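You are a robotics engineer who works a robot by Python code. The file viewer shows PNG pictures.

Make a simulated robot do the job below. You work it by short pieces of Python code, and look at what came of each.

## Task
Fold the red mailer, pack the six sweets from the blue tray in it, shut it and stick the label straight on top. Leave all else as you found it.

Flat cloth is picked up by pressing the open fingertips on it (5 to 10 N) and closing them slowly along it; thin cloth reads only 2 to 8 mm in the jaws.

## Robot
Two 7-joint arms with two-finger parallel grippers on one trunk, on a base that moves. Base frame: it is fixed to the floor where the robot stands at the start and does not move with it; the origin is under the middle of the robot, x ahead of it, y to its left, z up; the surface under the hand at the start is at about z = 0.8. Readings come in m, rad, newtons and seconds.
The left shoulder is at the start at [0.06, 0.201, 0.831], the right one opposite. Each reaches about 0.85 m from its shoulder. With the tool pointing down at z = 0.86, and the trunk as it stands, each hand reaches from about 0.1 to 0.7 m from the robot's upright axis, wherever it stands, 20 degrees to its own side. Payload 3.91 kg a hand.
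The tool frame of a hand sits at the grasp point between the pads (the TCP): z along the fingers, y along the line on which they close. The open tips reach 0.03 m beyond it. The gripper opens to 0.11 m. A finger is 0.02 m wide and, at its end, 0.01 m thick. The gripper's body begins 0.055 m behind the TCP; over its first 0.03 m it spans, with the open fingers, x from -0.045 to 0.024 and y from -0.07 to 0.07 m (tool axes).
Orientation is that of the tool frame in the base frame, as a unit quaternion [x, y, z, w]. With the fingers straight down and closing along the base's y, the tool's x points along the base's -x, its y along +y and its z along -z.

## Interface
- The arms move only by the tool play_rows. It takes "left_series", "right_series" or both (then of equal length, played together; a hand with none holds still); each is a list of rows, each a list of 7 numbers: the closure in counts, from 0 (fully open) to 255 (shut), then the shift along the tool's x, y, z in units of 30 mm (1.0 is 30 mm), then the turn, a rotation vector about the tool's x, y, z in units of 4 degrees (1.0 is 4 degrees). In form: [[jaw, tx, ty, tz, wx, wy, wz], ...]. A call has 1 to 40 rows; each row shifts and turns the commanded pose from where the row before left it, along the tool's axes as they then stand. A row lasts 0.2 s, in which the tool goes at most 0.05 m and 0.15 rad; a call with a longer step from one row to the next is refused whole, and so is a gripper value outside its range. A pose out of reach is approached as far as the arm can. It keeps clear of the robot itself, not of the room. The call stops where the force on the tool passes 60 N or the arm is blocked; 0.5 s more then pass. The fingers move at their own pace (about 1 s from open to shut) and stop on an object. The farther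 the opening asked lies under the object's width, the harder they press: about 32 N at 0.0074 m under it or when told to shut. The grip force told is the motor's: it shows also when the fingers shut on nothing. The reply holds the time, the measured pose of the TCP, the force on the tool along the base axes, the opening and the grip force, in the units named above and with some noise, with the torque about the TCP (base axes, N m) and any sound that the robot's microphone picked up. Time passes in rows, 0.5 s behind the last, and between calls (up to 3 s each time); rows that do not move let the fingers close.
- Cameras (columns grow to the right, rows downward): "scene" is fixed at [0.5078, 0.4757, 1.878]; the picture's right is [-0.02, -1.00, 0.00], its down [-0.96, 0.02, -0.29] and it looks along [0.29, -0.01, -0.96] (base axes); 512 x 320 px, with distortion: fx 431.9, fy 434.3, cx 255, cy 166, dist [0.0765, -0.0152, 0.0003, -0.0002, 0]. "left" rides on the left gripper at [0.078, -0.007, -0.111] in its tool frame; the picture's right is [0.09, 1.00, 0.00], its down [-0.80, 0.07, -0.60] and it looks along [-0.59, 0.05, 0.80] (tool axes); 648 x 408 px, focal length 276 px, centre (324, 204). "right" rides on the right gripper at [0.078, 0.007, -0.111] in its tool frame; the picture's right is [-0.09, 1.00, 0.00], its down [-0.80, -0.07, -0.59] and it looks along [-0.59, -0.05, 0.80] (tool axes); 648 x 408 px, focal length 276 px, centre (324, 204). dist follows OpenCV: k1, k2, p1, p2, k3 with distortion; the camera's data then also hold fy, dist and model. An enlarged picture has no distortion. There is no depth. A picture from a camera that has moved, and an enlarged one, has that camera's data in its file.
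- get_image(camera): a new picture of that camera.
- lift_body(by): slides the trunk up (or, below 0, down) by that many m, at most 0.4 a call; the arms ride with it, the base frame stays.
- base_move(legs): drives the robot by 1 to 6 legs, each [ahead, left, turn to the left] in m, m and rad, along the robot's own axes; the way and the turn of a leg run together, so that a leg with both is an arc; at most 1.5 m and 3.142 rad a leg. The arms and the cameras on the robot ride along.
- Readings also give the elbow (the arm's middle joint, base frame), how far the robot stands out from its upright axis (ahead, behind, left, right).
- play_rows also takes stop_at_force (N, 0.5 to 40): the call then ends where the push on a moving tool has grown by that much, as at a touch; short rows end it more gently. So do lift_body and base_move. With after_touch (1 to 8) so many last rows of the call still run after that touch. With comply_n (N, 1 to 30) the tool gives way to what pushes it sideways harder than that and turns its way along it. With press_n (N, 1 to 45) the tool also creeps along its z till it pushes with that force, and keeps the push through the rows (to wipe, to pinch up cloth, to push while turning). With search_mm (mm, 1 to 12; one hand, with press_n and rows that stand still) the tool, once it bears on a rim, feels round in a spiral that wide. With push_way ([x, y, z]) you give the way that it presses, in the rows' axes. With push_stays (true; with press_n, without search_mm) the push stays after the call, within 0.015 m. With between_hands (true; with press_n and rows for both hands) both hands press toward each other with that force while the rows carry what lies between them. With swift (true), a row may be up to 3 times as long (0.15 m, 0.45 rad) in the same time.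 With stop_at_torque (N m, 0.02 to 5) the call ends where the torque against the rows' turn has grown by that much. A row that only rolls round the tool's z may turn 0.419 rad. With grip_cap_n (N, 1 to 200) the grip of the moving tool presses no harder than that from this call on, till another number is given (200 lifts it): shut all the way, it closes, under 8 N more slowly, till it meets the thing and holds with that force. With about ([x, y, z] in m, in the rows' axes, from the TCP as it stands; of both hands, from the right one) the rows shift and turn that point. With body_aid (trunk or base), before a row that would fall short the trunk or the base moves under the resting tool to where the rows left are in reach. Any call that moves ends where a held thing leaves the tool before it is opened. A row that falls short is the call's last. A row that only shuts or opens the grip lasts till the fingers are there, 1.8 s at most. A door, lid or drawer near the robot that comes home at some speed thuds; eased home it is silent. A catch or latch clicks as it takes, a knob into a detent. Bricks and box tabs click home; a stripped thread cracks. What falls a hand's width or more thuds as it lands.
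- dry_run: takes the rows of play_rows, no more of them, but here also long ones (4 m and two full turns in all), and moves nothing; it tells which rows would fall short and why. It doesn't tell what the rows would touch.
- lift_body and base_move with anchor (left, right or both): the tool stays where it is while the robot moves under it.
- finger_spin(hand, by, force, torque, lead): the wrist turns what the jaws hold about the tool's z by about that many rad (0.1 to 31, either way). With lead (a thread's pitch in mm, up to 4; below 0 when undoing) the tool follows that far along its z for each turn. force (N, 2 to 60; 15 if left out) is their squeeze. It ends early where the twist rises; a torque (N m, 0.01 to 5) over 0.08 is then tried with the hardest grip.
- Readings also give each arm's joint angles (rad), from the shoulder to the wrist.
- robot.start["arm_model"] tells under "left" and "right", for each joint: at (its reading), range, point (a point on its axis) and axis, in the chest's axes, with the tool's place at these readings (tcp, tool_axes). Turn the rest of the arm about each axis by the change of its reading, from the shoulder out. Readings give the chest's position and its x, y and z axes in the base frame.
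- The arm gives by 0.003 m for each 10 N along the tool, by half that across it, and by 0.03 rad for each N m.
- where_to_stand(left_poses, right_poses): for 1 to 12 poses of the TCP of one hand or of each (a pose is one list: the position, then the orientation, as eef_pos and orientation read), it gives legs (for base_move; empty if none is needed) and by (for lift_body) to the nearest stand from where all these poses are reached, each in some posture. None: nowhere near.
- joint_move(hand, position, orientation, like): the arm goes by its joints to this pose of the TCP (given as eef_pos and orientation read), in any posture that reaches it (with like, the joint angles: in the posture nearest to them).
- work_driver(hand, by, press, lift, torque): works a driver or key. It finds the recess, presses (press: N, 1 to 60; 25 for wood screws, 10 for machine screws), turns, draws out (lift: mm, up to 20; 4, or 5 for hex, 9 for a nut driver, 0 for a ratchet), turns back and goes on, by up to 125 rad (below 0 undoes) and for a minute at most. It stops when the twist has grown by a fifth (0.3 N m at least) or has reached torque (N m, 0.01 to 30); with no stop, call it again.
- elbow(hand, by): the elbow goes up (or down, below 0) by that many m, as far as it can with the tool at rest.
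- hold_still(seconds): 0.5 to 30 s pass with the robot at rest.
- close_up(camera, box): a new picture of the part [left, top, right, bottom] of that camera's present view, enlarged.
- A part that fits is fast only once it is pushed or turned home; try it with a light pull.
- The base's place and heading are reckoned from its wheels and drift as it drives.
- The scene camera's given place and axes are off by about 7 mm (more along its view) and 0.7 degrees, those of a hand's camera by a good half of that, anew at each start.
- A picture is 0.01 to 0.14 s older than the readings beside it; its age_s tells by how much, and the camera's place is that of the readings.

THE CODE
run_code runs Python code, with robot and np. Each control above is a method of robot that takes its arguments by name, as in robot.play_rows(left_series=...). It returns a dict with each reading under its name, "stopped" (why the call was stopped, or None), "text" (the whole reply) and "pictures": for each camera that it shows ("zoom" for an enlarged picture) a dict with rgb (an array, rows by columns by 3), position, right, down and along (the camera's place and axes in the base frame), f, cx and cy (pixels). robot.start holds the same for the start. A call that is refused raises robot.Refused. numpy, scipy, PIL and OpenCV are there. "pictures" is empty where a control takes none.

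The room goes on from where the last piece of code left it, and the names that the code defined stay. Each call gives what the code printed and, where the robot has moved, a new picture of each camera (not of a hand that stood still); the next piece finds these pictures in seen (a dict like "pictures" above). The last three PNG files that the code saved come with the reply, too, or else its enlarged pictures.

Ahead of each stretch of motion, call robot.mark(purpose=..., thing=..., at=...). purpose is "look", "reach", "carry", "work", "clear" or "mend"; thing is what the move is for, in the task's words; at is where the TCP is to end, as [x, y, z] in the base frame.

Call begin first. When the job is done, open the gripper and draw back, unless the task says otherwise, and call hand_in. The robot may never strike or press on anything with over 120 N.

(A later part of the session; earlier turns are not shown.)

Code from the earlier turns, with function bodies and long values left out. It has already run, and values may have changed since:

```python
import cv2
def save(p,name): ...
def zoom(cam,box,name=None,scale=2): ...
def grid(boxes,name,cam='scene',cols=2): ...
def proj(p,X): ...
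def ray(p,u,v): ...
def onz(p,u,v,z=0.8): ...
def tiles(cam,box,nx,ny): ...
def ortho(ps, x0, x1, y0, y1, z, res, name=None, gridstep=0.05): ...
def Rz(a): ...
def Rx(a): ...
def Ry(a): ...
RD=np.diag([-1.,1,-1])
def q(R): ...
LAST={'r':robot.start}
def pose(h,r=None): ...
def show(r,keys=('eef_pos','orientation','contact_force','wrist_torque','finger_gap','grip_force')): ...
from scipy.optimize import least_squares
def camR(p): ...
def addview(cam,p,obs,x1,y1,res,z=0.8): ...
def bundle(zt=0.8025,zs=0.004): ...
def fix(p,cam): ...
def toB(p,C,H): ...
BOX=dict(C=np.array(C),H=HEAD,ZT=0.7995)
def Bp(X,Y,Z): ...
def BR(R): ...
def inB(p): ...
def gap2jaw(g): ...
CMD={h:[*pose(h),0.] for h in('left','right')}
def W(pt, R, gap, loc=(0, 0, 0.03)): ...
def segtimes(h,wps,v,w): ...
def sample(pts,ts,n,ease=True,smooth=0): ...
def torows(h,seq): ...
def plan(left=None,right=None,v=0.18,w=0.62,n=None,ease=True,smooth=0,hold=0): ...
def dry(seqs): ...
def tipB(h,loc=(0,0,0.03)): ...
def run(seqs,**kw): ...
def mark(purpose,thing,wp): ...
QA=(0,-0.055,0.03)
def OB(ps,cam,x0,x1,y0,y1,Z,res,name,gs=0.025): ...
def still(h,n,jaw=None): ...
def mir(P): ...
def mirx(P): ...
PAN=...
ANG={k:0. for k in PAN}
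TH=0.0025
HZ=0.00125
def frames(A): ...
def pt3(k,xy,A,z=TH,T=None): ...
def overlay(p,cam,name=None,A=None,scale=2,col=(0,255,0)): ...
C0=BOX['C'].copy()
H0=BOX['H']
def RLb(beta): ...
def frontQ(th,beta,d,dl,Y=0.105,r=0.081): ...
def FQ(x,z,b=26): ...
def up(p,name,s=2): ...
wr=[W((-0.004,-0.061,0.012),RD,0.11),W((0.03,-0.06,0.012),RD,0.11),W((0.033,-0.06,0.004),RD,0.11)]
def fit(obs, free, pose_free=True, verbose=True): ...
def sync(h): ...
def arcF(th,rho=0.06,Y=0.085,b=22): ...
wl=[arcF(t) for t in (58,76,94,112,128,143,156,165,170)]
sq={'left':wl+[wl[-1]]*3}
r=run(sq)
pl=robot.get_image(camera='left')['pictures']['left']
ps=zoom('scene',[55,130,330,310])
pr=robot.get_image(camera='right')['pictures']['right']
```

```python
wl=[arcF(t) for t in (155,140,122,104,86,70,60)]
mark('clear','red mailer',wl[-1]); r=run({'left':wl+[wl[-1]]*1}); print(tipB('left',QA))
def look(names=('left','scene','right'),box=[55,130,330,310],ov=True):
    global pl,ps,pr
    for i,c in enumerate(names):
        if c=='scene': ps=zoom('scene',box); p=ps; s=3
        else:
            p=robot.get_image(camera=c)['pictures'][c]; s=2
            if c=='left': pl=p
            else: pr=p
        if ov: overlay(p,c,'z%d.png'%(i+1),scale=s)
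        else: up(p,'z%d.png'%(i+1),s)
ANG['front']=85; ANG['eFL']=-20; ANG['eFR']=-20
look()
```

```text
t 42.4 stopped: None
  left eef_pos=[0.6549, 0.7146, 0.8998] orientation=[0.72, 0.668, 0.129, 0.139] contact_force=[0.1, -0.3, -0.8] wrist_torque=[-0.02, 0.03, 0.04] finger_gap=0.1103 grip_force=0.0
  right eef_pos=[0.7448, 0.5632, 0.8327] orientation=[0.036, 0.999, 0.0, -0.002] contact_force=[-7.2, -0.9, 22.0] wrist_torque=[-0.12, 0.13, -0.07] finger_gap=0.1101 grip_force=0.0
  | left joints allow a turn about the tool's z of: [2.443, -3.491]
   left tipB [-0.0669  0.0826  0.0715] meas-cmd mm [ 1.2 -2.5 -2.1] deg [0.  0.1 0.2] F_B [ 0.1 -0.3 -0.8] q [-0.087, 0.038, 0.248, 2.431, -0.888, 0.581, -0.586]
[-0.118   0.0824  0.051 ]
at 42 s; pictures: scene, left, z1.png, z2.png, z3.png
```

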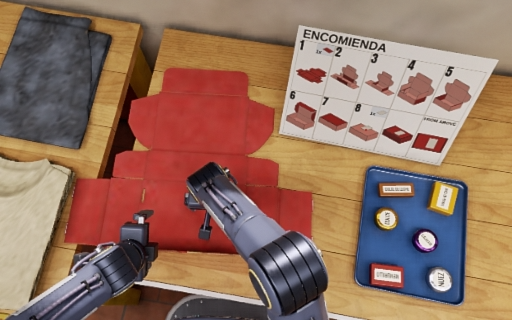

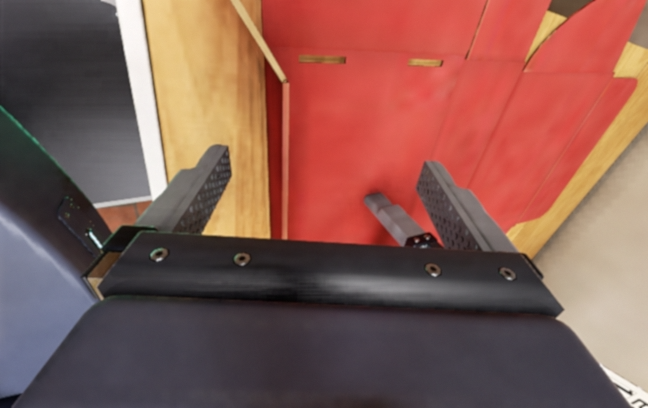

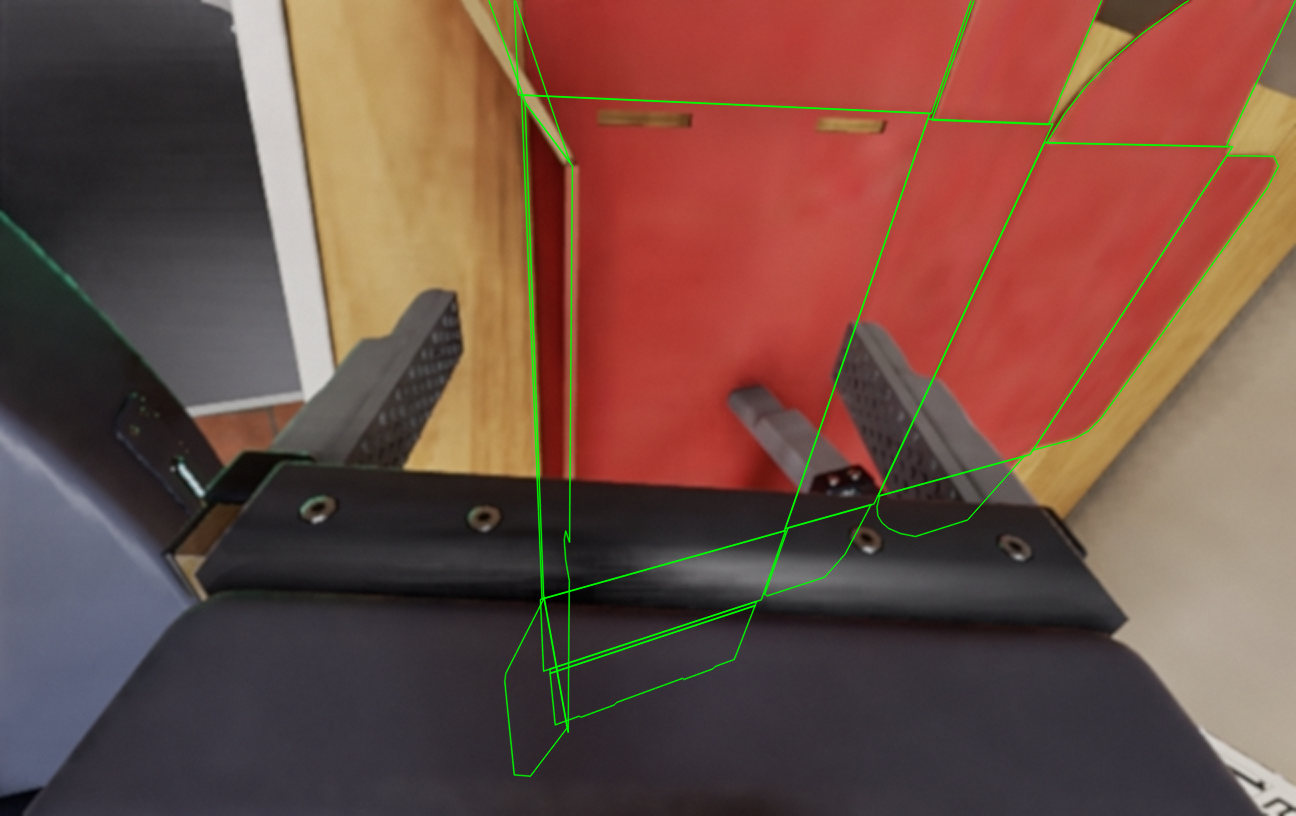

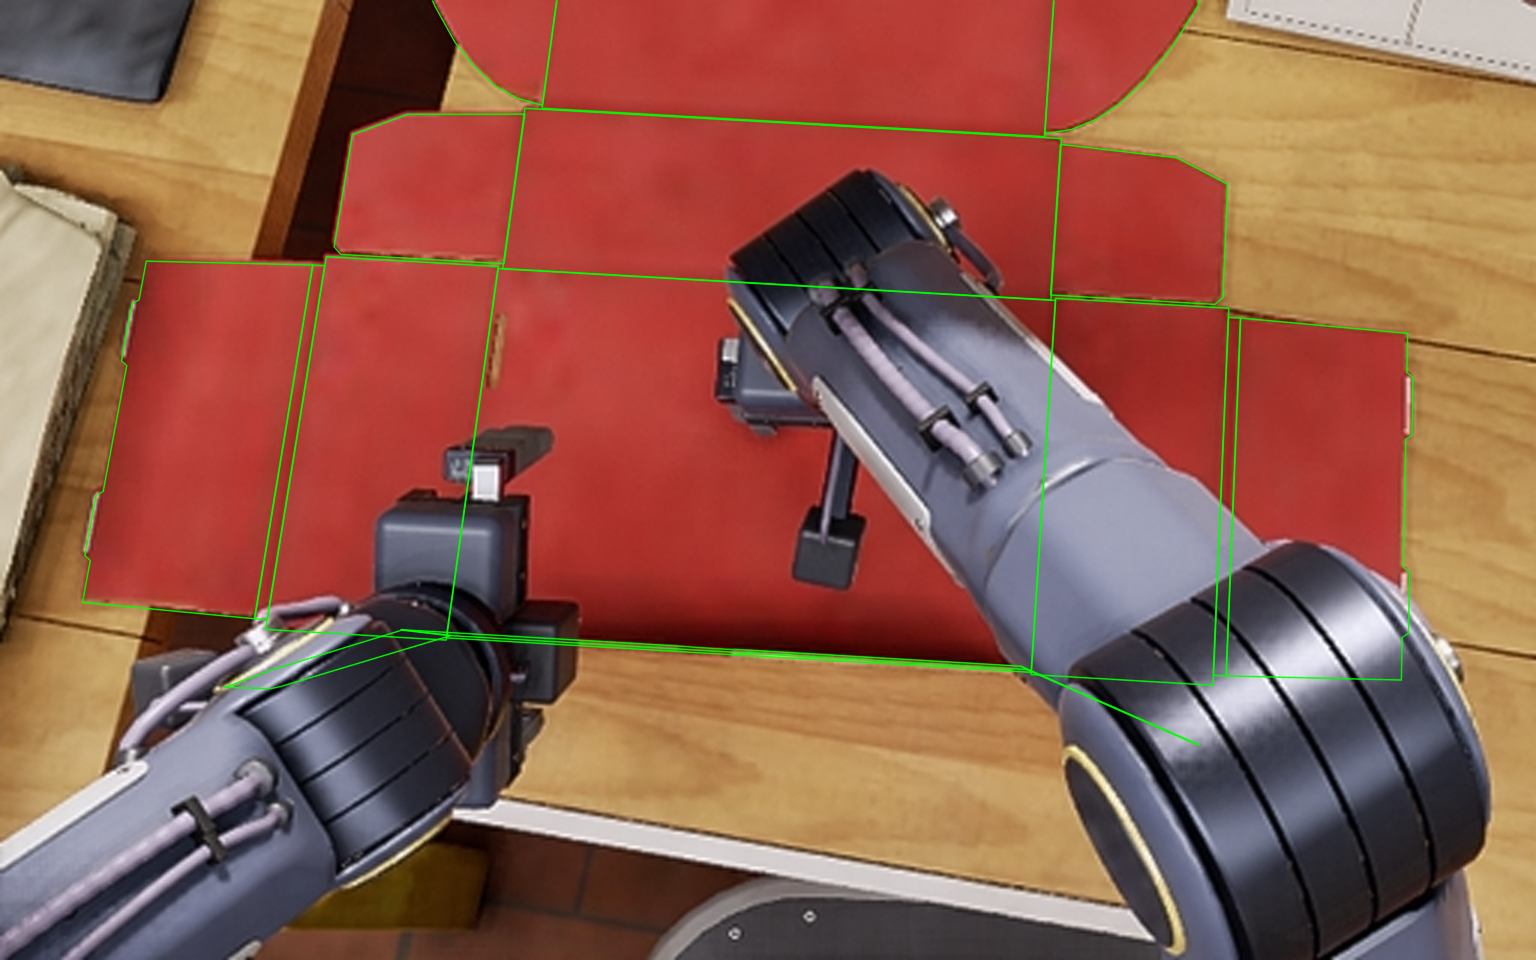

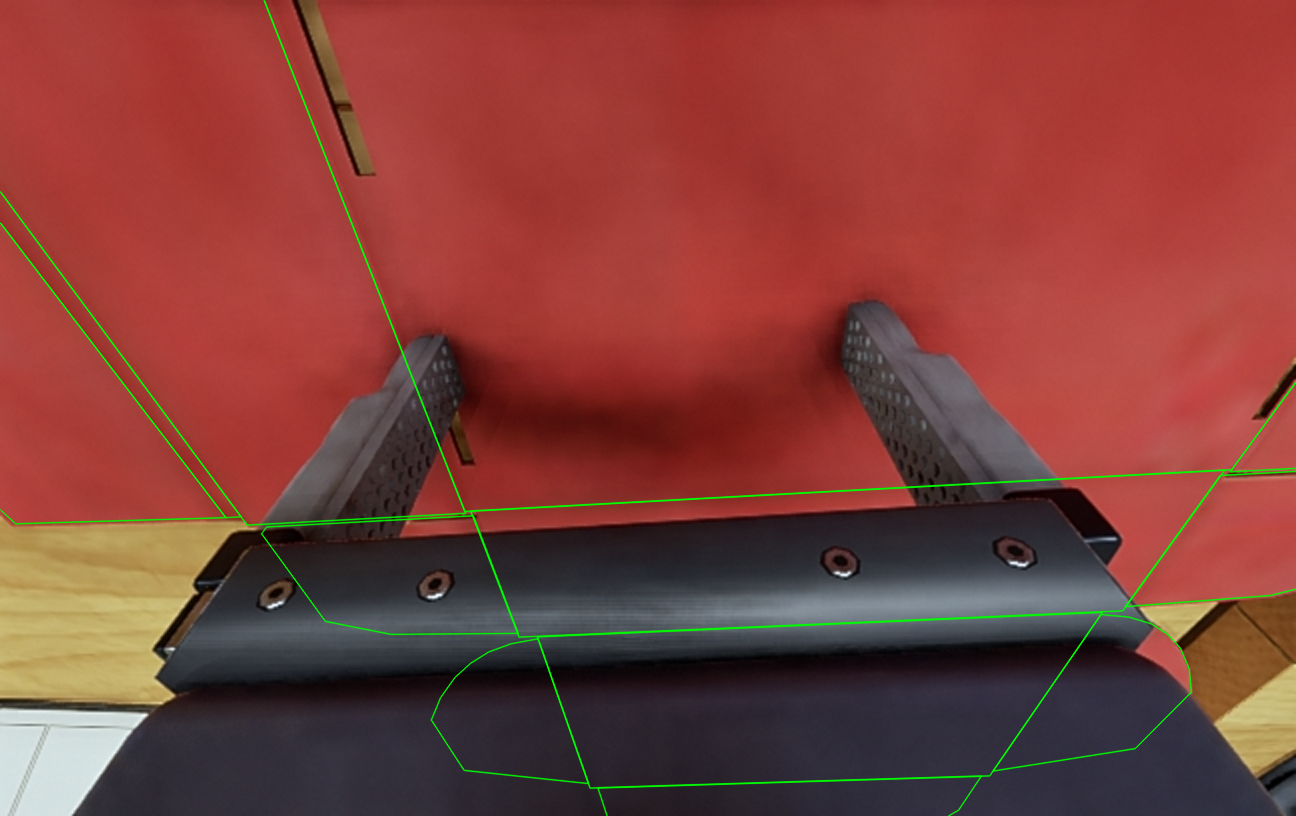

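```python
ANG['front']=86; ANG['eFL']=-26; ANG['eFR']=-26
def toTool(p,h,r=None):
    t,R=pose(h,r); p=dict(p); p['position']=R.T@(p['position']-t)
    for k in('right','down','along'): p[k]=R.T@p[k]
    return p
pt_=toTool(fix(robot.start['pictures']['right'],'right'),'right',robot.start)
for nm,uv in dict(padtip=(424.5,153),tipouter=(441,153),step0=(457,168),step1=(470,171),mid=(487,196),base=(516,245),padbase=(470,251),slider=(545,246),padfar=(421,181),
                  Lpadtip=(222,168),Lstep0=(190,196),Lstep1=(176,200),Lbase=(127,265)).items():
    d=ray(pt_,*uv); x=-0.01 if nm=='padfar' else 0.01; P=pt_['position']+d*(x-pt_['position'][0])/d[0]; print(nm,np.round(P*1000,1))
pt_=toTool(fix(robot.start['pictures']['left'],'left'),'left',robot.start)
for nm,uv in dict(padtipA=(228.5,146),padtipB=(424,162)).items():
    d=ray(pt_,*uv); x=0.01; P=pt_['position']+d*(x-pt_['position'][0])/d[0]; print('left',nm,np.round(P*1000,1))
```

```text
padtip [10.  55.8 24.4]
tipouter [10. 64. 23.]
step0 [10.  65.9  6.4]
step1 [10.  70.5  2.8]
mid [ 10.   68.7 -17.6]
base [ 10.   64.9 -45.5]
padbase [ 10.   49.5 -47. ]
slider [ 10.   73.4 -46.7]
padfar [-10.   57.5  28.2]
Lpadtip [ 10.  -54.7  24.6]
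Lstep0 [ 10.  -62.4  -1.7]
Lstep1 [ 10.  -68.1  -4.4]
Lbase [ 10.  -68.4 -44.1]
left padtipA [ 10.  -52.4  25.4]
left padtipB [10. 55. 24.]
at 42 s; pictures: none, as the robot has not moved
```

```python
from matplotlib.path import Path as MPath
def _samp(poly,d=0.004):
    P=np.array(poly); lo,hi=P.min(0),P.max(0)
    G=np.stack(np.meshgrid(np.arange(lo[0],hi[0],d),np.arange(lo[1],hi[1],d)),-1).reshape(-1,2)
    G=G[MPath(P).contains_points(G)]
    E=np.concatenate([np.linspace(a,b,max(2,int(np.linalg.norm(b-a)/0.002))) for a,b in zip(P,np.roll(P,-1,0))])
    return np.r_[G,E]
SAMP={k:_samp(v[1]) for k,v in PAN.items()}
def gboxes(gap,h='left'):
    g=gap/2; B={}
    for s,n in((-1,'m'),(1,'p')):
        B['tip'+n]=((0,s*(g+0.005),0.019),(0.009,0.005,0.011))
        B['fin'+n]=((0,s*(g+0.008),-0.0235),(0.0115,0.008,0.0315))
        B['sld'+n]=((0,s*(g+0.007),-0.062),(0.02,0.009,0.009))
    B['body']=((0,0,-0.092),(0.026,0.062,0.037)); B['box']=((-0.036,0,-0.082),(0.012,0.019,0.024))
    B['cam']=((0.086,0.007*(1 if h=='right' else -1),-0.121),(0.018,0.014,0.018)); B['brk']=((0.05,0,-0.128),(0.03,0.006,0.006))
    B['wrist']=((0,0,-0.195),(0.05,0.05,0.065))
    return B
def clear(wp,A,h='left',skip=(),top=4,extra=None):
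    p=inB(wp[0]); R=Rz(-BOX['H'])@wp[1]; gap=0.11*(1-wp[2]/255); T=frames(A); out=[]
    sets={k:(np.c_[SAMP[k],np.full(len(SAMP[k]),HZ)]@T[k][0].T+T[k][1]) for k in PAN if k not in skip}
    if extra: sets.update(extra)
    GB=gboxes(gap,h)
    for k,P in sets.items():
        Q=(P-p)@R
        for n,(c,hs) in GB.items():
            d=np.abs(Q-c)-hs; sd=np.linalg.norm(np.maximum(d,0),axis=1)+np.minimum(d.max(1),0)
            out.append((round(float(sd.min()-TH/2)*1000,1),n,k))
    for n,(c,hs) in GB.items():
        zmin=(p+R@np.array(c))[2]-np.abs(R[2])@np.array(hs); out.append((round(float(zmin)*1000,1),n,'table'))
    return sorted(out)[:top]
def withA(**k): A=dict(ANG); A.update(k); return A
QB=lambda g:(0,g/2,0.03)
def earW(xB,Y,gap,b,z=0.014): return W((xB,Y,z),RLb(b),gap,QB(gap))
ew=[(-26,earW(-0.131,0.186,0.0,10)),(0,earW(-0.100,0.192,0.022,7)),(30,earW(-0.069,0.193,0.055,3)),(60,earW(-0.046,0.171,0.085,1)),(90,earW(-0.037,0.141,0.098,1)),(120,earW(-0.034,0.111,0.098,2)),(148,earW(-0.054,0.09,0.065,3)),(165,earW(-0.072,0.083,0.028,4)),(176,earW(-0.0825,0.082,0.008,4))]
for a,w_ in ew: print(a,clear(w_,withA(eFL=a)))
sync('left'); CMD['left'][2]=0
app=[W((-0.118,0.10,0.092),RLb(16),0.10,QA),W((-0.128,0.15,0.096),RLb(12),0.04,QA),W((-0.145,0.183,0.088),RLb(10),0.0,QA),earW(-0.142,0.186,0.0,10,0.04),earW(-0.14,0.186,0.0,10)]
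sq=plan(left=app,v=0.13)
for w_ in sq['left']: print(np.round(inB(w_[0]),3),round(w_[2]),clear(w_,ANG,top=2))
dry({'left':sq['left']+[w_ for a,w_ in ew]})
```

```text
Traceback (most recent call last):
  File "code27", line 2, in <module>
    from matplotlib.path import Path as MPath
ModuleNotFoundError: No module named 'matplotlib'
at 42 s; pictures: none, as the robot has not moved
```

```python
def _samp(poly,d=0.004):
    P=np.array(poly); lo,hi=P.min(0),P.max(0)
    G=np.stack(np.meshgrid(np.arange(lo[0],hi[0],d),np.arange(lo[1],hi[1],d)),-1).reshape(-1,2)
    cnt=(P*1000).astype(np.float32)
    G=G[np.array([cv2.pointPolygonTest(cnt,(float(a*1000),float(b*1000)),False)>=0 for a,b in G])]
    E=np.concatenate([np.linspace(a,b,max(2,int(np.linalg.norm(b-a)/0.002))) for a,b in zip(P,np.roll(P,-1,0))])
    return np.r_[G,E]
SAMP={k:_samp(v[1]) for k,v in PAN.items()}
def gboxes(gap,h='left'):
    g=gap/2; B={}
    for s,n in((-1,'m'),(1,'p')):
        B['tip'+n]=((0,s*(g+0.005),0.019),(0.009,0.005,0.011))
        B['fin'+n]=((0,s*(g+0.008),-0.0235),(0.0115,0.008,0.0315))
        B['sld'+n]=((0,s*(g+0.007),-0.062),(0.02,0.009,0.008))
    B['body']=((0,0,-0.092),(0.026,0.062,0.037)); B['box']=((-0.036,0,-0.082),(0.012,0.019,0.024))
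    B['cam']=((0.086,0.007*(1 if h=='right' else -1),-0.121),(0.018,0.014,0.018)); B['brk']=((0.05,0,-0.128),(0.03,0.006,0.006))
    B['wrist']=((0,0,-0.195),(0.05,0.05,0.065))
    return B
def clear(wp,A,h='left',skip=(),top=4,extra=None):
    p=inB(wp[0]); R=Rz(-BOX['H'])@wp[1]; gap=0.11*(1-wp[2]/255); T=frames(A); out=[]
    sets={k:(np.c_[SAMP[k],np.full(len(SAMP[k]),HZ)]@T[k][0].T+T[k][1]) for k in PAN if k not in skip}
    if extra: sets.update(extra)
    GB=gboxes(gap,h)
    for k,P in sets.items():
        Q=(P-p)@R
        for n,(c,hs) in GB.items():
            d=np.abs(Q-c)-hs; sd=np.linalg.norm(np.maximum(d,0),axis=1)+np.minimum(d.max(1),0)
            out.append((round(float(sd.min()-TH/2)*1000,1),n,k))
    for n,(c,hs) in GB.items():
        zmin=(p+R@np.array(c))[2]-np.abs(R[2])@np.array(hs); out.append((round(float(zmin)*1000,1),n,'table'))
    return sorted(out)[:top]
def withA(**k): A=dict(ANG); A.update(k); return A
QB=lambda g:(0,g/2,0.03)
def earW(xB,Y,gap,b,z=0.014): return W((xB,Y,z),RLb(b),gap,QB(gap))
ew=[(-26,earW(-0.131,0.186,0.0,10)),(0,earW(-0.100,0.192,0.022,7)),(30,earW(-0.069,0.193,0.055,3)),(60,earW(-0.046,0.171,0.085,1)),(90,earW(-0.037,0.141,0.098,1)),(120,earW(-0.034,0.111,0.098,2)),(148,earW(-0.054,0.09,0.065,3)),(165,earW(-0.072,0.083,0.028,4)),(176,earW(-0.0825,0.082,0.008,4))]
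for a,w_ in ew: print(a,clear(w_,withA(eFL=a)))
sync('left'); CMD['left'][2]=0
app=[W((-0.118,0.10,0.092),RLb(16),0.10,QA),W((-0.128,0.15,0.096),RLb(12),0.04,QA),W((-0.145,0.183,0.088),RLb(10),0.0,QA),earW(-0.142,0.186,0.0,10,0.04),earW(-0.14,0.186,0.0,10)]
sq=plan(left=app,v=0.13)
for w_ in sq['left']: print(np.round(inB(w_[0]),3),round(w_[2]),clear(w_,ANG,top=2))
dry({'left':sq['left']+[w_ for a,w_ in ew]})
```

```text
-26 [(-3.0, 'finp', 'eFL'), (0.1, 'tipp', 'eFL'), (9.0, 'tipm', 'eFL'), (9.9, 'finm', 'eFL')]
0 [(-4.2, 'finp', 'eFL'), (0.4, 'tipp', 'eFL'), (10.1, 'tipm', 'table'), (12.8, 'tipp', 'oL')]
30 [(-5.6, 'finp', 'eFL'), (-0.2, 'tipp', 'eFL'), (10.6, 'tipm', 'table'), (11.5, 'tipp', 'oL')]
60 [(-5.5, 'finp', 'eFL'), (-0.3, 'tipp', 'eFL'), (11.5, 'tipp', 'oL'), (12.3, 'tipm', 'table')]
90 [(-2.8, 'finp', 'eFL'), (-0.3, 'tipp', 'eFL'), (11.5, 'tipp', 'floor'), (11.5, 'tipp', 'oL')]
120 [(-0.7, 'finp', 'eFL'), (1.3, 'tipp', 'eFL'), (10.2, 'tipm', 'table'), (11.6, 'tipp', 'floor')]
148 [(0.7, 'finp', 'eFL'), (1.4, 'tipp', 'eFL'), (10.1, 'tipm', 'table'), (11.6, 'tipp', 'floor')]
165 [(-0.7, 'finp', 'eFL'), (0.0, 'tipp', 'eFL'), (10.4, 'finm', 'front'), (10.4, 'tipm', 'front')]
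176 [(0.4, 'finp', 'eFL'), (0.7, 'tipp', 'eFL'), (0.9, 'finm', 'front'), (0.9, 'tipm', 'front')]
[-0.077  0.088  0.111] 7 [(23.3, 'tipm', 'front'), (29.8, 'finm', 'front')]
[-0.074  0.099  0.134] 22 [(21.1, 'tipm', 'front'), (31.6, 'tipm', 'eFL')]
[-0.077  0.123  0.136] 88 [(18.8, 'tipm', 'front'), (20.4, 'tipm', 'eFL')]
[-0.08   0.149  0.137] 159 [(21.5, 'tipm', 'front'), (22.0, 'tipm', 'eFL')]
[-0.091  0.172  0.13 ] 223 [(20.7, 'tipm', 'eFL'), (34.5, 'tipm', 'front')]
[-0.105  0.183  0.118] 255 [(10.5, 'tipm', 'eFL'), (16.7, 'tipp', 'eFL')]
[-0.122  0.185  0.098] 255 [(-4.3, 'tipm', 'eFL'), (-3.2, 'tipp', 'eFL')]
[-0.139  0.186  0.079] 255 [(0.6, 'tipp', 'eFL'), (1.6, 'finp', 'eFL')]
[-0.146  0.186  0.056] 255 [(3.9, 'finp', 'eFL'), (8.1, 'tipp', 'eFL')]
[-0.145  0.186  0.044] 255 [(3.9, 'finp', 'eFL'), (8.1, 'tipp', 'eFL')]
dry(19 rows): every row is in reach
at 42 s; pictures: scene
```

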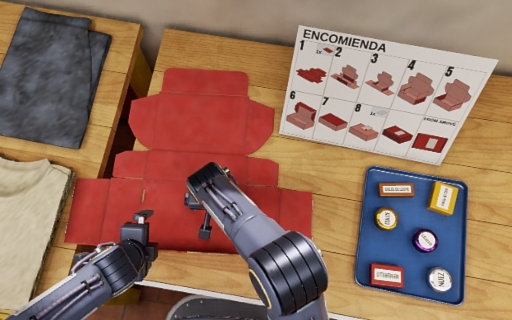

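```python
app=[W((-0.072,0.095,0.108),RLb(14),0.08),W((-0.105,0.15,0.108),RLb(11),0.0),W((-0.148,0.187,0.095),RLb(10),0.0),W((-0.146,0.187,0.05),RLb(10),0.0),W((-0.142,0.187,0.014),RLb(10),0.0)]
sq=plan(left=app,v=0.14)
print([clear(w_,ANG,top=1)[0] for w_ in sq['left']])
mark('reach','red mailer',app[-1]); r=run(sq,grip_cap_n=10)
stroke=[w_ for a,w_ in ew[:-1]]+[earW(-0.0815,0.082,0.010,4)]
sq=plan(left=stroke,n=15,ease=False,hold=2)
mark('work','red mailer',stroke[-1]); r=run(sq)
ANG['eFL']=170; look(('left','scene'))
```

```text
[(22.4, 'tipm', 'front'), (22.9, 'tipm', 'front'), (24.8, 'tipm', 'front'), (26.1, 'tipp', 'front'), (27.7, 'tipp', 'eFL'), (26.3, 'tipp', 'eFL'), (19.6, 'tipp', 'eFL'), (10.8, 'tipp', 'eFL'), (5.7, 'finp', 'eFL'), (5.4, 'finp', 'eFL')]
t 45.3 stopped: None
  left eef_pos=[0.5908, 0.8263, 0.8458] orientation=[0.732, 0.675, 0.059, 0.066] contact_force=[0.3, 0.1, 0.6] wrist_torque=[0.01, 0.0, 0.01] finger_gap=0.0741 grip_force=0.0
  right eef_pos=[0.7449, 0.5632, 0.8327] orientation=[0.036, 0.999, 0.0, -0.002] contact_force=[-8.2, -0.1, 21.2] wrist_torque=[-0.05, 0.1, -0.06] finger_gap=0.1101 grip_force=0.0
  | left joints allow a turn about the tool's z of: [1.571, -4.363]
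   left tipB [-0.1455  0.1888  0.0158] meas-cmd mm [-3.4  2.1  1.8] deg [-0.2 -0.1 -0.1] F_B [0.3 0.1 0.6] q [0.161, -0.042, -0.122, 2.536, -0.665, 0.459, -1.333]
t 49.5 stopped: None
  left eef_pos=[0.642, 0.7144, 0.8456] orientation=[0.734, 0.678, 0.025, 0.028] contact_force=[-0.2, -0.3, -0.6] wrist_torque=[0.01, -0.02, 0.01] finger_gap=0.0805 grip_force=0.1
  right eef_pos=[0.745, 0.5632, 0.8327] orientation=[0.036, 0.999, 0.0, -0.002] contact_force=[-7.1, -0.1, 21.4] wrist_torque=[-0.04, 0.1, -0.04] finger_gap=0.1101 grip_force=0.1
  | left_mean force: [0.55, -0.1, 0.26]
  | right_mean force: [-6.68, 0.43, 21.82]
  | left joints allow a turn about the tool's z of: [2.618, -5.411]
   left tipB [-0.0887  0.0813  0.0152] meas-cmd mm [-2.4 -0.5  1.5] deg [-0.1 -0.3 -0. ] F_B [-0.2 -0.3 -0.6] q [-0.194, 0.284, 0.028, 2.334, -0.644, 0.628, -0.836]
at 52 s; pictures: scene, left, z1.png, z2.png
```

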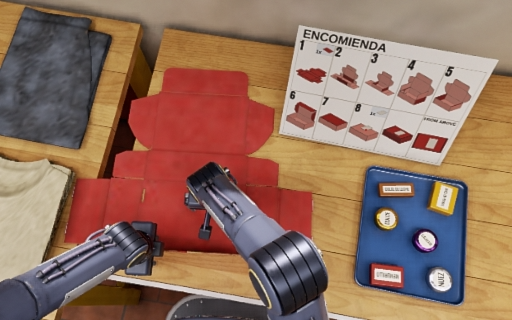

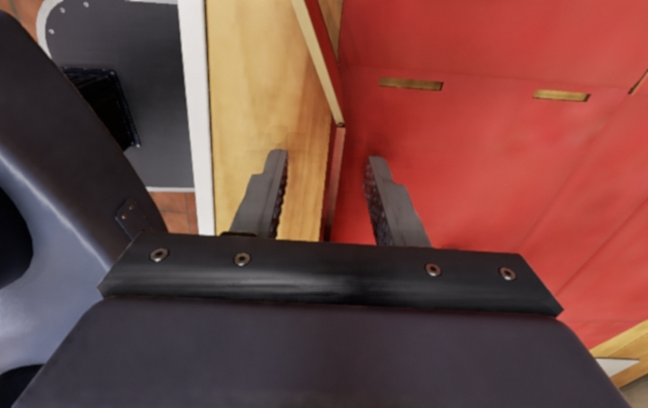

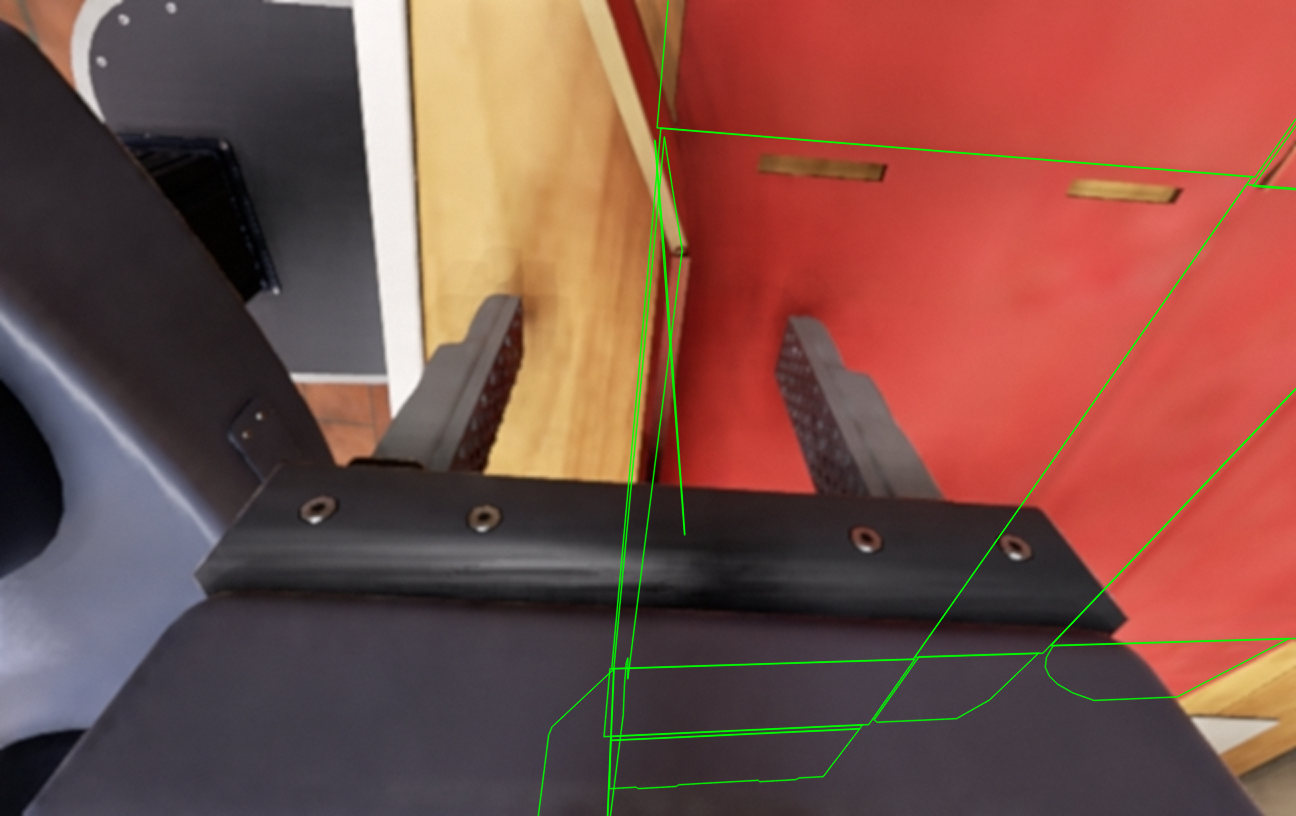

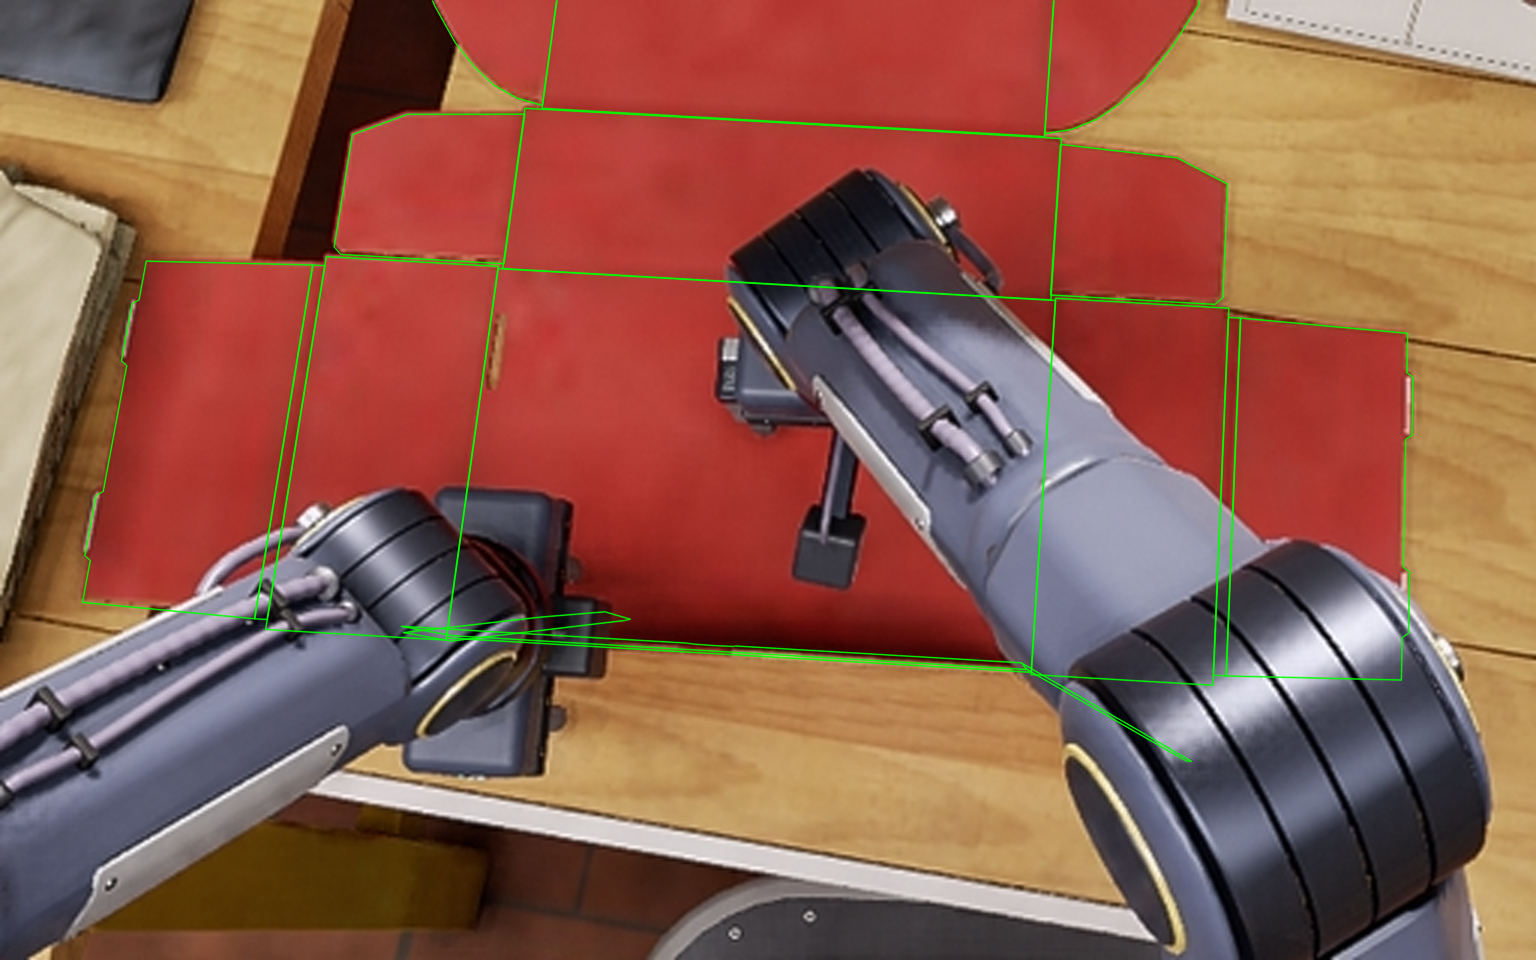

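```python
sync('left'); CMD['left'][2]=gap2jaw(0.05)
app=[W((-0.09,0.09,0.098),RLb(5),0.045),W((-0.10,0.115,0.104),RLb(7),0.0),W((-0.147,0.186,0.098),RLb(10),0.0),W((-0.145,0.186,0.05),RLb(10),0.0),W((-0.141,0.186,0.013),RLb(10),0.0)]
sq=plan(left=app,v=0.15)
print([clear(w_,withA(eFL=-25),top=1)[0] for w_ in sq['left']])
mark('mend','red mailer',app[-1]); r=run(sq,grip_cap_n=200)
if r['left_finger_gap']<0.005 and np.linalg.norm(r['left_contact_force'])<2:
    stroke=[w_ for a,w_ in ew[:-1]]+[earW(-0.079,0.082,0.014,4)]
    sq=plan(left=stroke,n=15,ease=False,hold=1)
    mark('work','red mailer',stroke[-1]); r=run(sq)
ANG['eFL']=170; look(('left','scene'))
```

```text
[(22.8, 'tipm', 'front'), (20.4, 'tipm', 'front'), (18.3, 'tipm', 'front'), (20.6, 'tipp', 'front'), (21.8, 'tipp', 'front'), (25.6, 'tipp', 'eFL'), (28.0, 'tipp', 'eFL'), (21.0, 'tipp', 'eFL'), (11.5, 'tipp', 'eFL'), (6.6, 'finp', 'eFL'), (6.0, 'finp', 'eFL')]
t 55.2 stopped: None
  left eef_pos=[0.5962, 0.8233, 0.8423] orientation=[0.732, 0.676, 0.057, 0.065] contact_force=[-0.2, 0.0, 0.4] wrist_torque=[-0.03, -0.02, 0.0] finger_gap=0.0 grip_force=24.3
  right eef_pos=[0.7451, 0.5632, 0.8327] orientation=[0.036, 0.999, 0.0, -0.002] contact_force=[-5.6, 1.0, 20.3] wrist_torque=[-0.12, 0.12, -0.03] finger_gap=0.1101 grip_force=0.1
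  | left joints allow a turn about the tool's z of: [1.571, -4.189]
   left tipB [-0.14    0.1861  0.0122] meas-cmd mm [ 1.   0.2 -0.7] deg [-0.2  0.1 -0.1] F_B [-0.2 -0.   0.4] q [0.045, -0.017, -0.216, 2.524, -0.677, 0.464, -1.299]
t 58.6 stopped: None
  left eef_pos=[0.6455, 0.7163, 0.8436] orientation=[0.734, 0.678, 0.025, 0.024] contact_force=[3.4, 2.4, 0.0] wrist_torque=[0.08, -0.12, 0.03] finger_gap=0.0145 grip_force=0.8
  right eef_pos=[0.7452, 0.5631, 0.8327] orientation=[0.035, 0.999, 0.001, -0.003] contact_force=[-7.5, 0.0, 22.2] wrist_torque=[-0.11, 0.16, -0.02] finger_gap=0.1101 grip_force=0.0
  | left joints allow a turn about the tool's z of: [2.269, -5.411]
   left tipB [-0.0855  0.0836  0.0132] meas-cmd mm [ 0.6  1.5 -0.3] deg [ 0.2  0.  -0. ] F_B [3.2 2.7 0. ] q [-0.283, 0.295, -0.079, 2.323, -0.609, 0.616, -0.88]
at 59 s; pictures: scene, left, z1.png, z2.png
```

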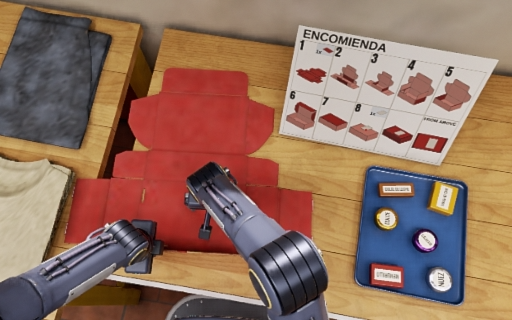

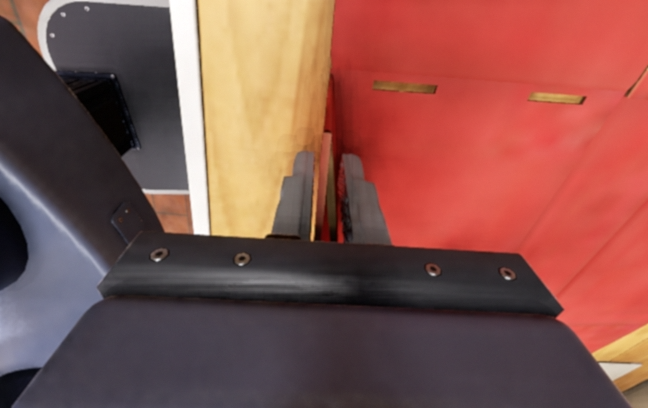

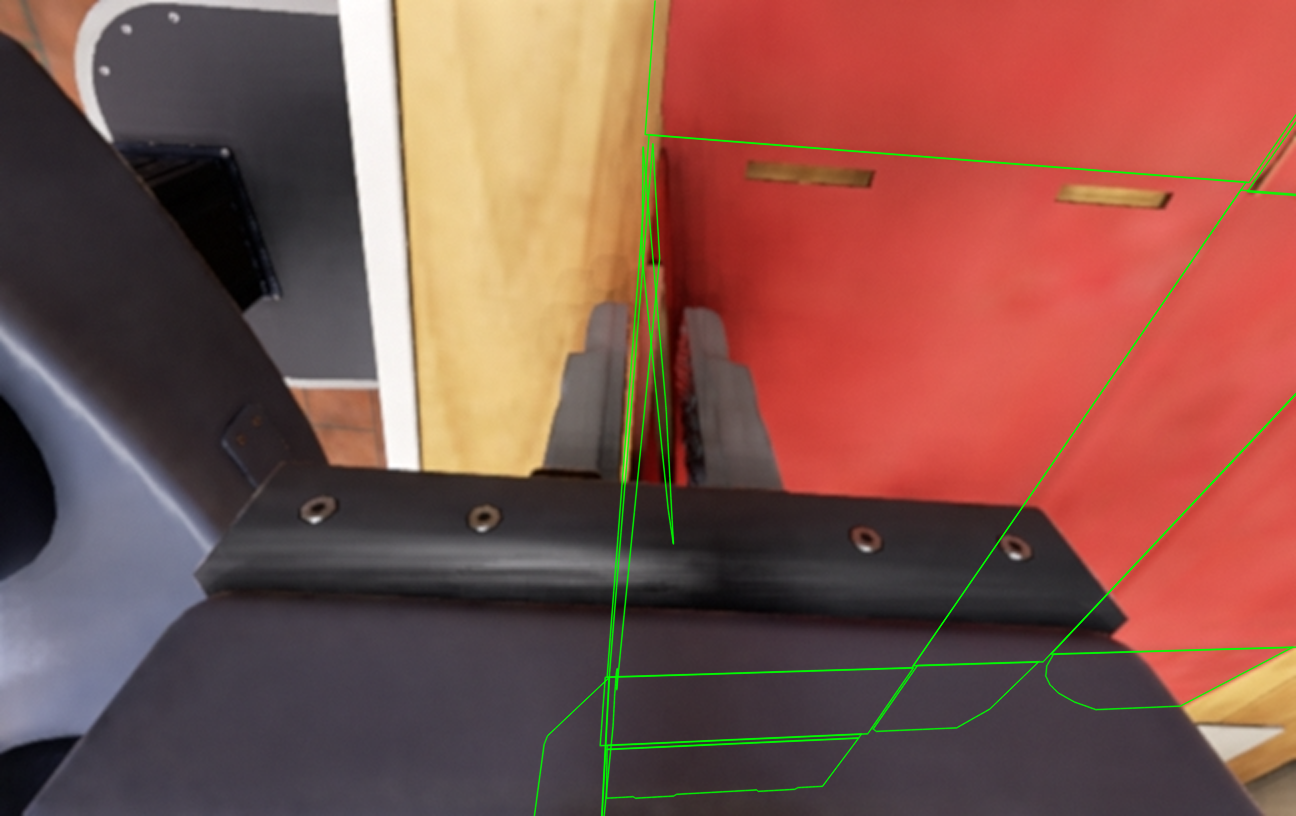

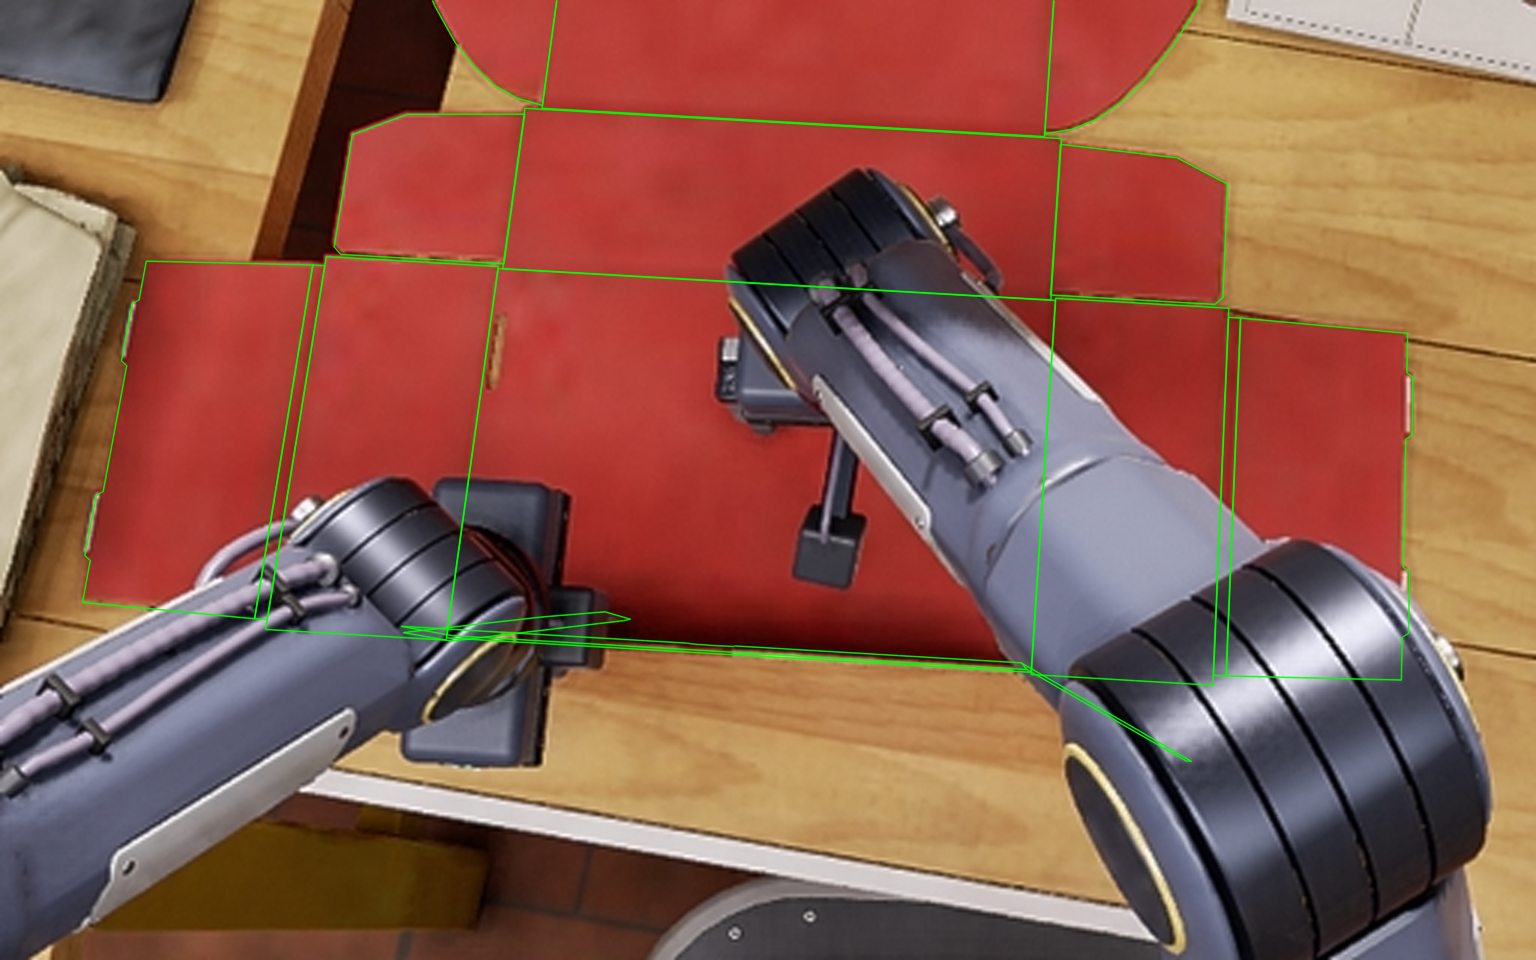

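```python
def old2base(P): P=np.atleast_2d(P).astype(float); return P@Rz(H0).T+np.r_[C0,0.8005]
ENVW={'ltable':old2base(np.array([[x,0.2532-0.1285*x+dy,0] for x in np.arange(-0.27,0.5,0.004) for dy in np.r_[0,0.003,0.006,np.arange(0.01,0.25,0.01)]])),
 'jeans':old2base(np.array([[x,0.305-0.1*(x-0.11)+dy,0.03] for x in np.arange(0.11,0.5,0.008) for dy in np.arange(0,0.25,0.008)])),
 'shirt':old2base(np.array([[x,0.30-0.19*(x-0.04)+dy,0.035] for x in np.arange(-0.3,0.07,0.008) for dy in np.arange(0,0.25,0.008)])),
 'wedge':old2base(np.array([[x,0.183-0.1314*x,z] for x in np.arange(-0.2,0.5,0.004) for z in (0,-0.01,-0.02,-0.03)]))}
def ENV(): return {k:(v-np.r_[BOX['C'],BOX['ZT']])@Rz(BOX['H']) for k,v in ENVW.items()}
def Rdir(T,az):
    # fingers tilted T from straight down, pointing to azimuth az (deg, box frame); camera on the upper side
    return Rz(az)@Ry(-T)@np.array([[1.,0,0],[0,-1,0],[0,0,-1]])
print(np.round(Rdir(45,-90),2))
def touch(ptfun,R,A,names,gap=0.0,h='left',lo=-0.01,hi=0.05,target=0.0,parts=('tip','fin')):
    f=lambda s:min(c[0] for c in clear(W(ptfun(s),R,gap),A,h,skip=[k for k in PAN if k not in names],top=99) if c[2]!='table' and c[1].startswith(parts))
    s=hi
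    for _ in range(60):
        d=f(s)-target
        if d<0.15: break
        s-=d/1000*0.9
    return np.array(ptfun(s))
ANG['eFL']=88
Rh=Rdir(42,-62)
ph=touch(lambda s:(0.288,0.18+s,-0.019),Rh,ANG,['fL'],target=1.0); print(ph,[c for c in clear(W(ph,Rh,0),ANG,extra=ENV(),top=14) if c[2]!='table'])
pre=ph-Rh[:,2]*0.04
rel=[W((-0.082,0.082,0.014),RLb(4),0.08),W((-0.074,0.08,0.03),RLb(3),0.11),W((-0.07,0.085,0.10),RLb(2),0.11)]
trav=[W((-0.03,0.13,0.13),Rz(-35)@RD,0.06),W((0.08,0.19,0.13),Ry(-8)@Rz(35)@RD,0.0),W((0.2,0.215,0.09),Rdir(28,-95),0.0),W(pre+[0,0,0.02],Rh,0.0),W(pre,Rh,0.0)]
sq=plan(left=rel+trav,v=0.2,w=0.7)
print(len(sq['left']),[clear(w_,ANG,top=1,extra=ENV())[0] for w_ in sq['left']]); dry(sq)
```

```text
[[ 0.   -1.    0.  ]
 [-0.71 -0.   -0.71]
 [ 0.71  0.   -0.71]]
[ 0.288    0.19706 -0.019  ] [(-3.0, 'finm', 'ltable'), (0.4, 'body', 'jeans'), (0.7, 'box', 'jeans'), (1.1, 'tipp', 'fL'), (1.4, 'finp', 'fL'), (3.5, 'finp', 'ltable'), (4.6, 'tipm', 'fL'), (7.2, 'finm', 'fL'), (11.6, 'tipm', 'ltable'), (13.0, 'box', 'ltable')]
32 [(24.2, 'tipm', 'table'), (33.2, 'tipm', 'front'), (33.5, 'tipm', 'front'), (27.7, 'tipm', 'front'), (25.9, 'tipm', 'front'), (29.4, 'tipm', 'front'), (33.8, 'tipm', 'front'), (39.9, 'tipm', 'front'), (48.3, 'tipm', 'front'), (53.1, 'tipm', 'eFL'), (50.9, 'tipm', 'eFL'), (51.6, 'tipm', 'eFL'), (56.5, 'tipm', 'eFL'), (61.9, 'tipm', 'eFL'), (68.8, 'tipm', 'eFL'), (78.7, 'tipm', 'eFL'), (90.3, 'tipm', 'eFL'), (102.3, 'tipm', 'eFL'), (113.2, 'tipp', 'eFL'), (119.6, 'tipp', 'oL'), (113.6, 'tipp', 'eBL'), (107.4, 'tipp', 'eBL'), (101.5, 'tipp', 'eBL'), (96.0, 'tipp', 'eBL'), (92.6, 'tipp', 'eBL'), (87.9, 'tipp', 'table'), (77.9, 'tipp', 'table'), (64.3, 'tipm', 'ltable'), (50.5, 'tipm', 'ltable'), (36.8, 'tipm', 'ltable'), (23.0, 'tipm',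 'ltable'), (3.5, 'tipm', 'ltable')]
dry(32 rows): every row is in reach
at 59 s; pictures: scene
```

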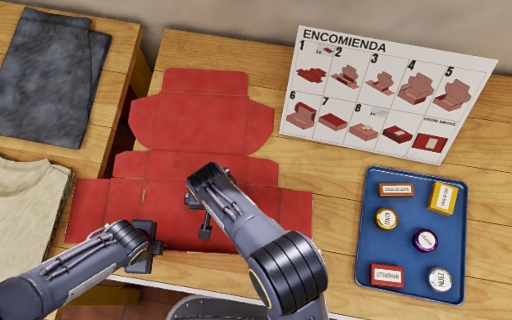

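```python
def RL(beta,p=0,g=0): return Ry(-p)@Rx(-beta)@Ry(-g)@RD
QL=(0,0.055,0.03)
hook=W((0.28,0.189,-0.022),RL(25,0,15),0.11,QL)
print([c for c in clear(hook,ANG,extra=ENV(),top=10) if c[2]!='table'])
pre=W((0.277,0.206,0.012),RL(25,0,15),0.11,QL)
print(clear(pre,ANG,extra=ENV()))
rel=[W((-0.082,0.082,0.014),RLb(4),0.08),W((-0.074,0.08,0.03),RLb(3),0.11),W((-0.07,0.085,0.10),RLb(2),0.11)]
trav=[W((-0.02,0.11,0.125),Rz(-55)@RD,0.11),W((0.13,0.15,0.105),Rz(-15)@RL(12,0,8),0.11),W((0.26,0.21,0.04),RL(24,0,15),0.11,QL),pre]
sq=plan(left=rel+trav,v=0.2,w=0.7)
print(len(sq['left']),min([clear(w_,ANG,top=1,extra=ENV())[0] for w_ in sq['left']])); dry(sq)
mark('reach','red mailer',pre); r=run(sq)
print(tipB('left',QL)); look(('left','scene'),box=[55,60,330,280])
```

```text
[(3.1, 'finp', 'fL'), (3.1, 'tipp', 'fL'), (11.1, 'finp', 'ltable'), (20.0, 'tipm', 'lid'), (21.7, 'tipp', 'ltable'), (25.9, 'tipp', 'wedge'), (33.6, 'finp', 'wedge')]
[(5.7, 'tipp', 'table'), (12.0, 'tipp', 'fL'), (16.0, 'tipp', 'ltable'), (21.1, 'finp', 'ltable')]
18 (5.7, 'tipp', 'table')
dry(18 rows): every row is in reach
t 63.4 stopped: None
  left eef_pos=[1.0083, 0.774, 0.8597] orientation=[0.009, 0.969, -0.219, 0.117] contact_force=[0.2, -0.4, -0.8] wrist_torque=[0.03, -0.02, 0.0] finger_gap=0.1095 grip_force=0.1
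  right eef_pos=[0.7488, 0.5631, 0.833] orientation=[0.039, 0.999, -0.001, 0.0] contact_force=[-1.3, 1.1, 21.5] wrist_torque=[-0.13, 0.07, -0.38] finger_gap=0.1098 grip_force=0.1
  | left joints allow a turn about the tool's z of: [2.967, -3.491]
   left tipB [0.2772 0.1574 0.0329] meas-cmd mm [ 0.4  1.2 -2.3] deg [0.1 0.2 0.1] F_B [ 0.2 -0.4 -0.8] q [0.143, 0.974, -0.087, 0.881, 0.232, 1.066, -0.281]
[0.277  0.2073 0.0097]
at 63 s; pictures: scene, left, z1.png, z2.png
```

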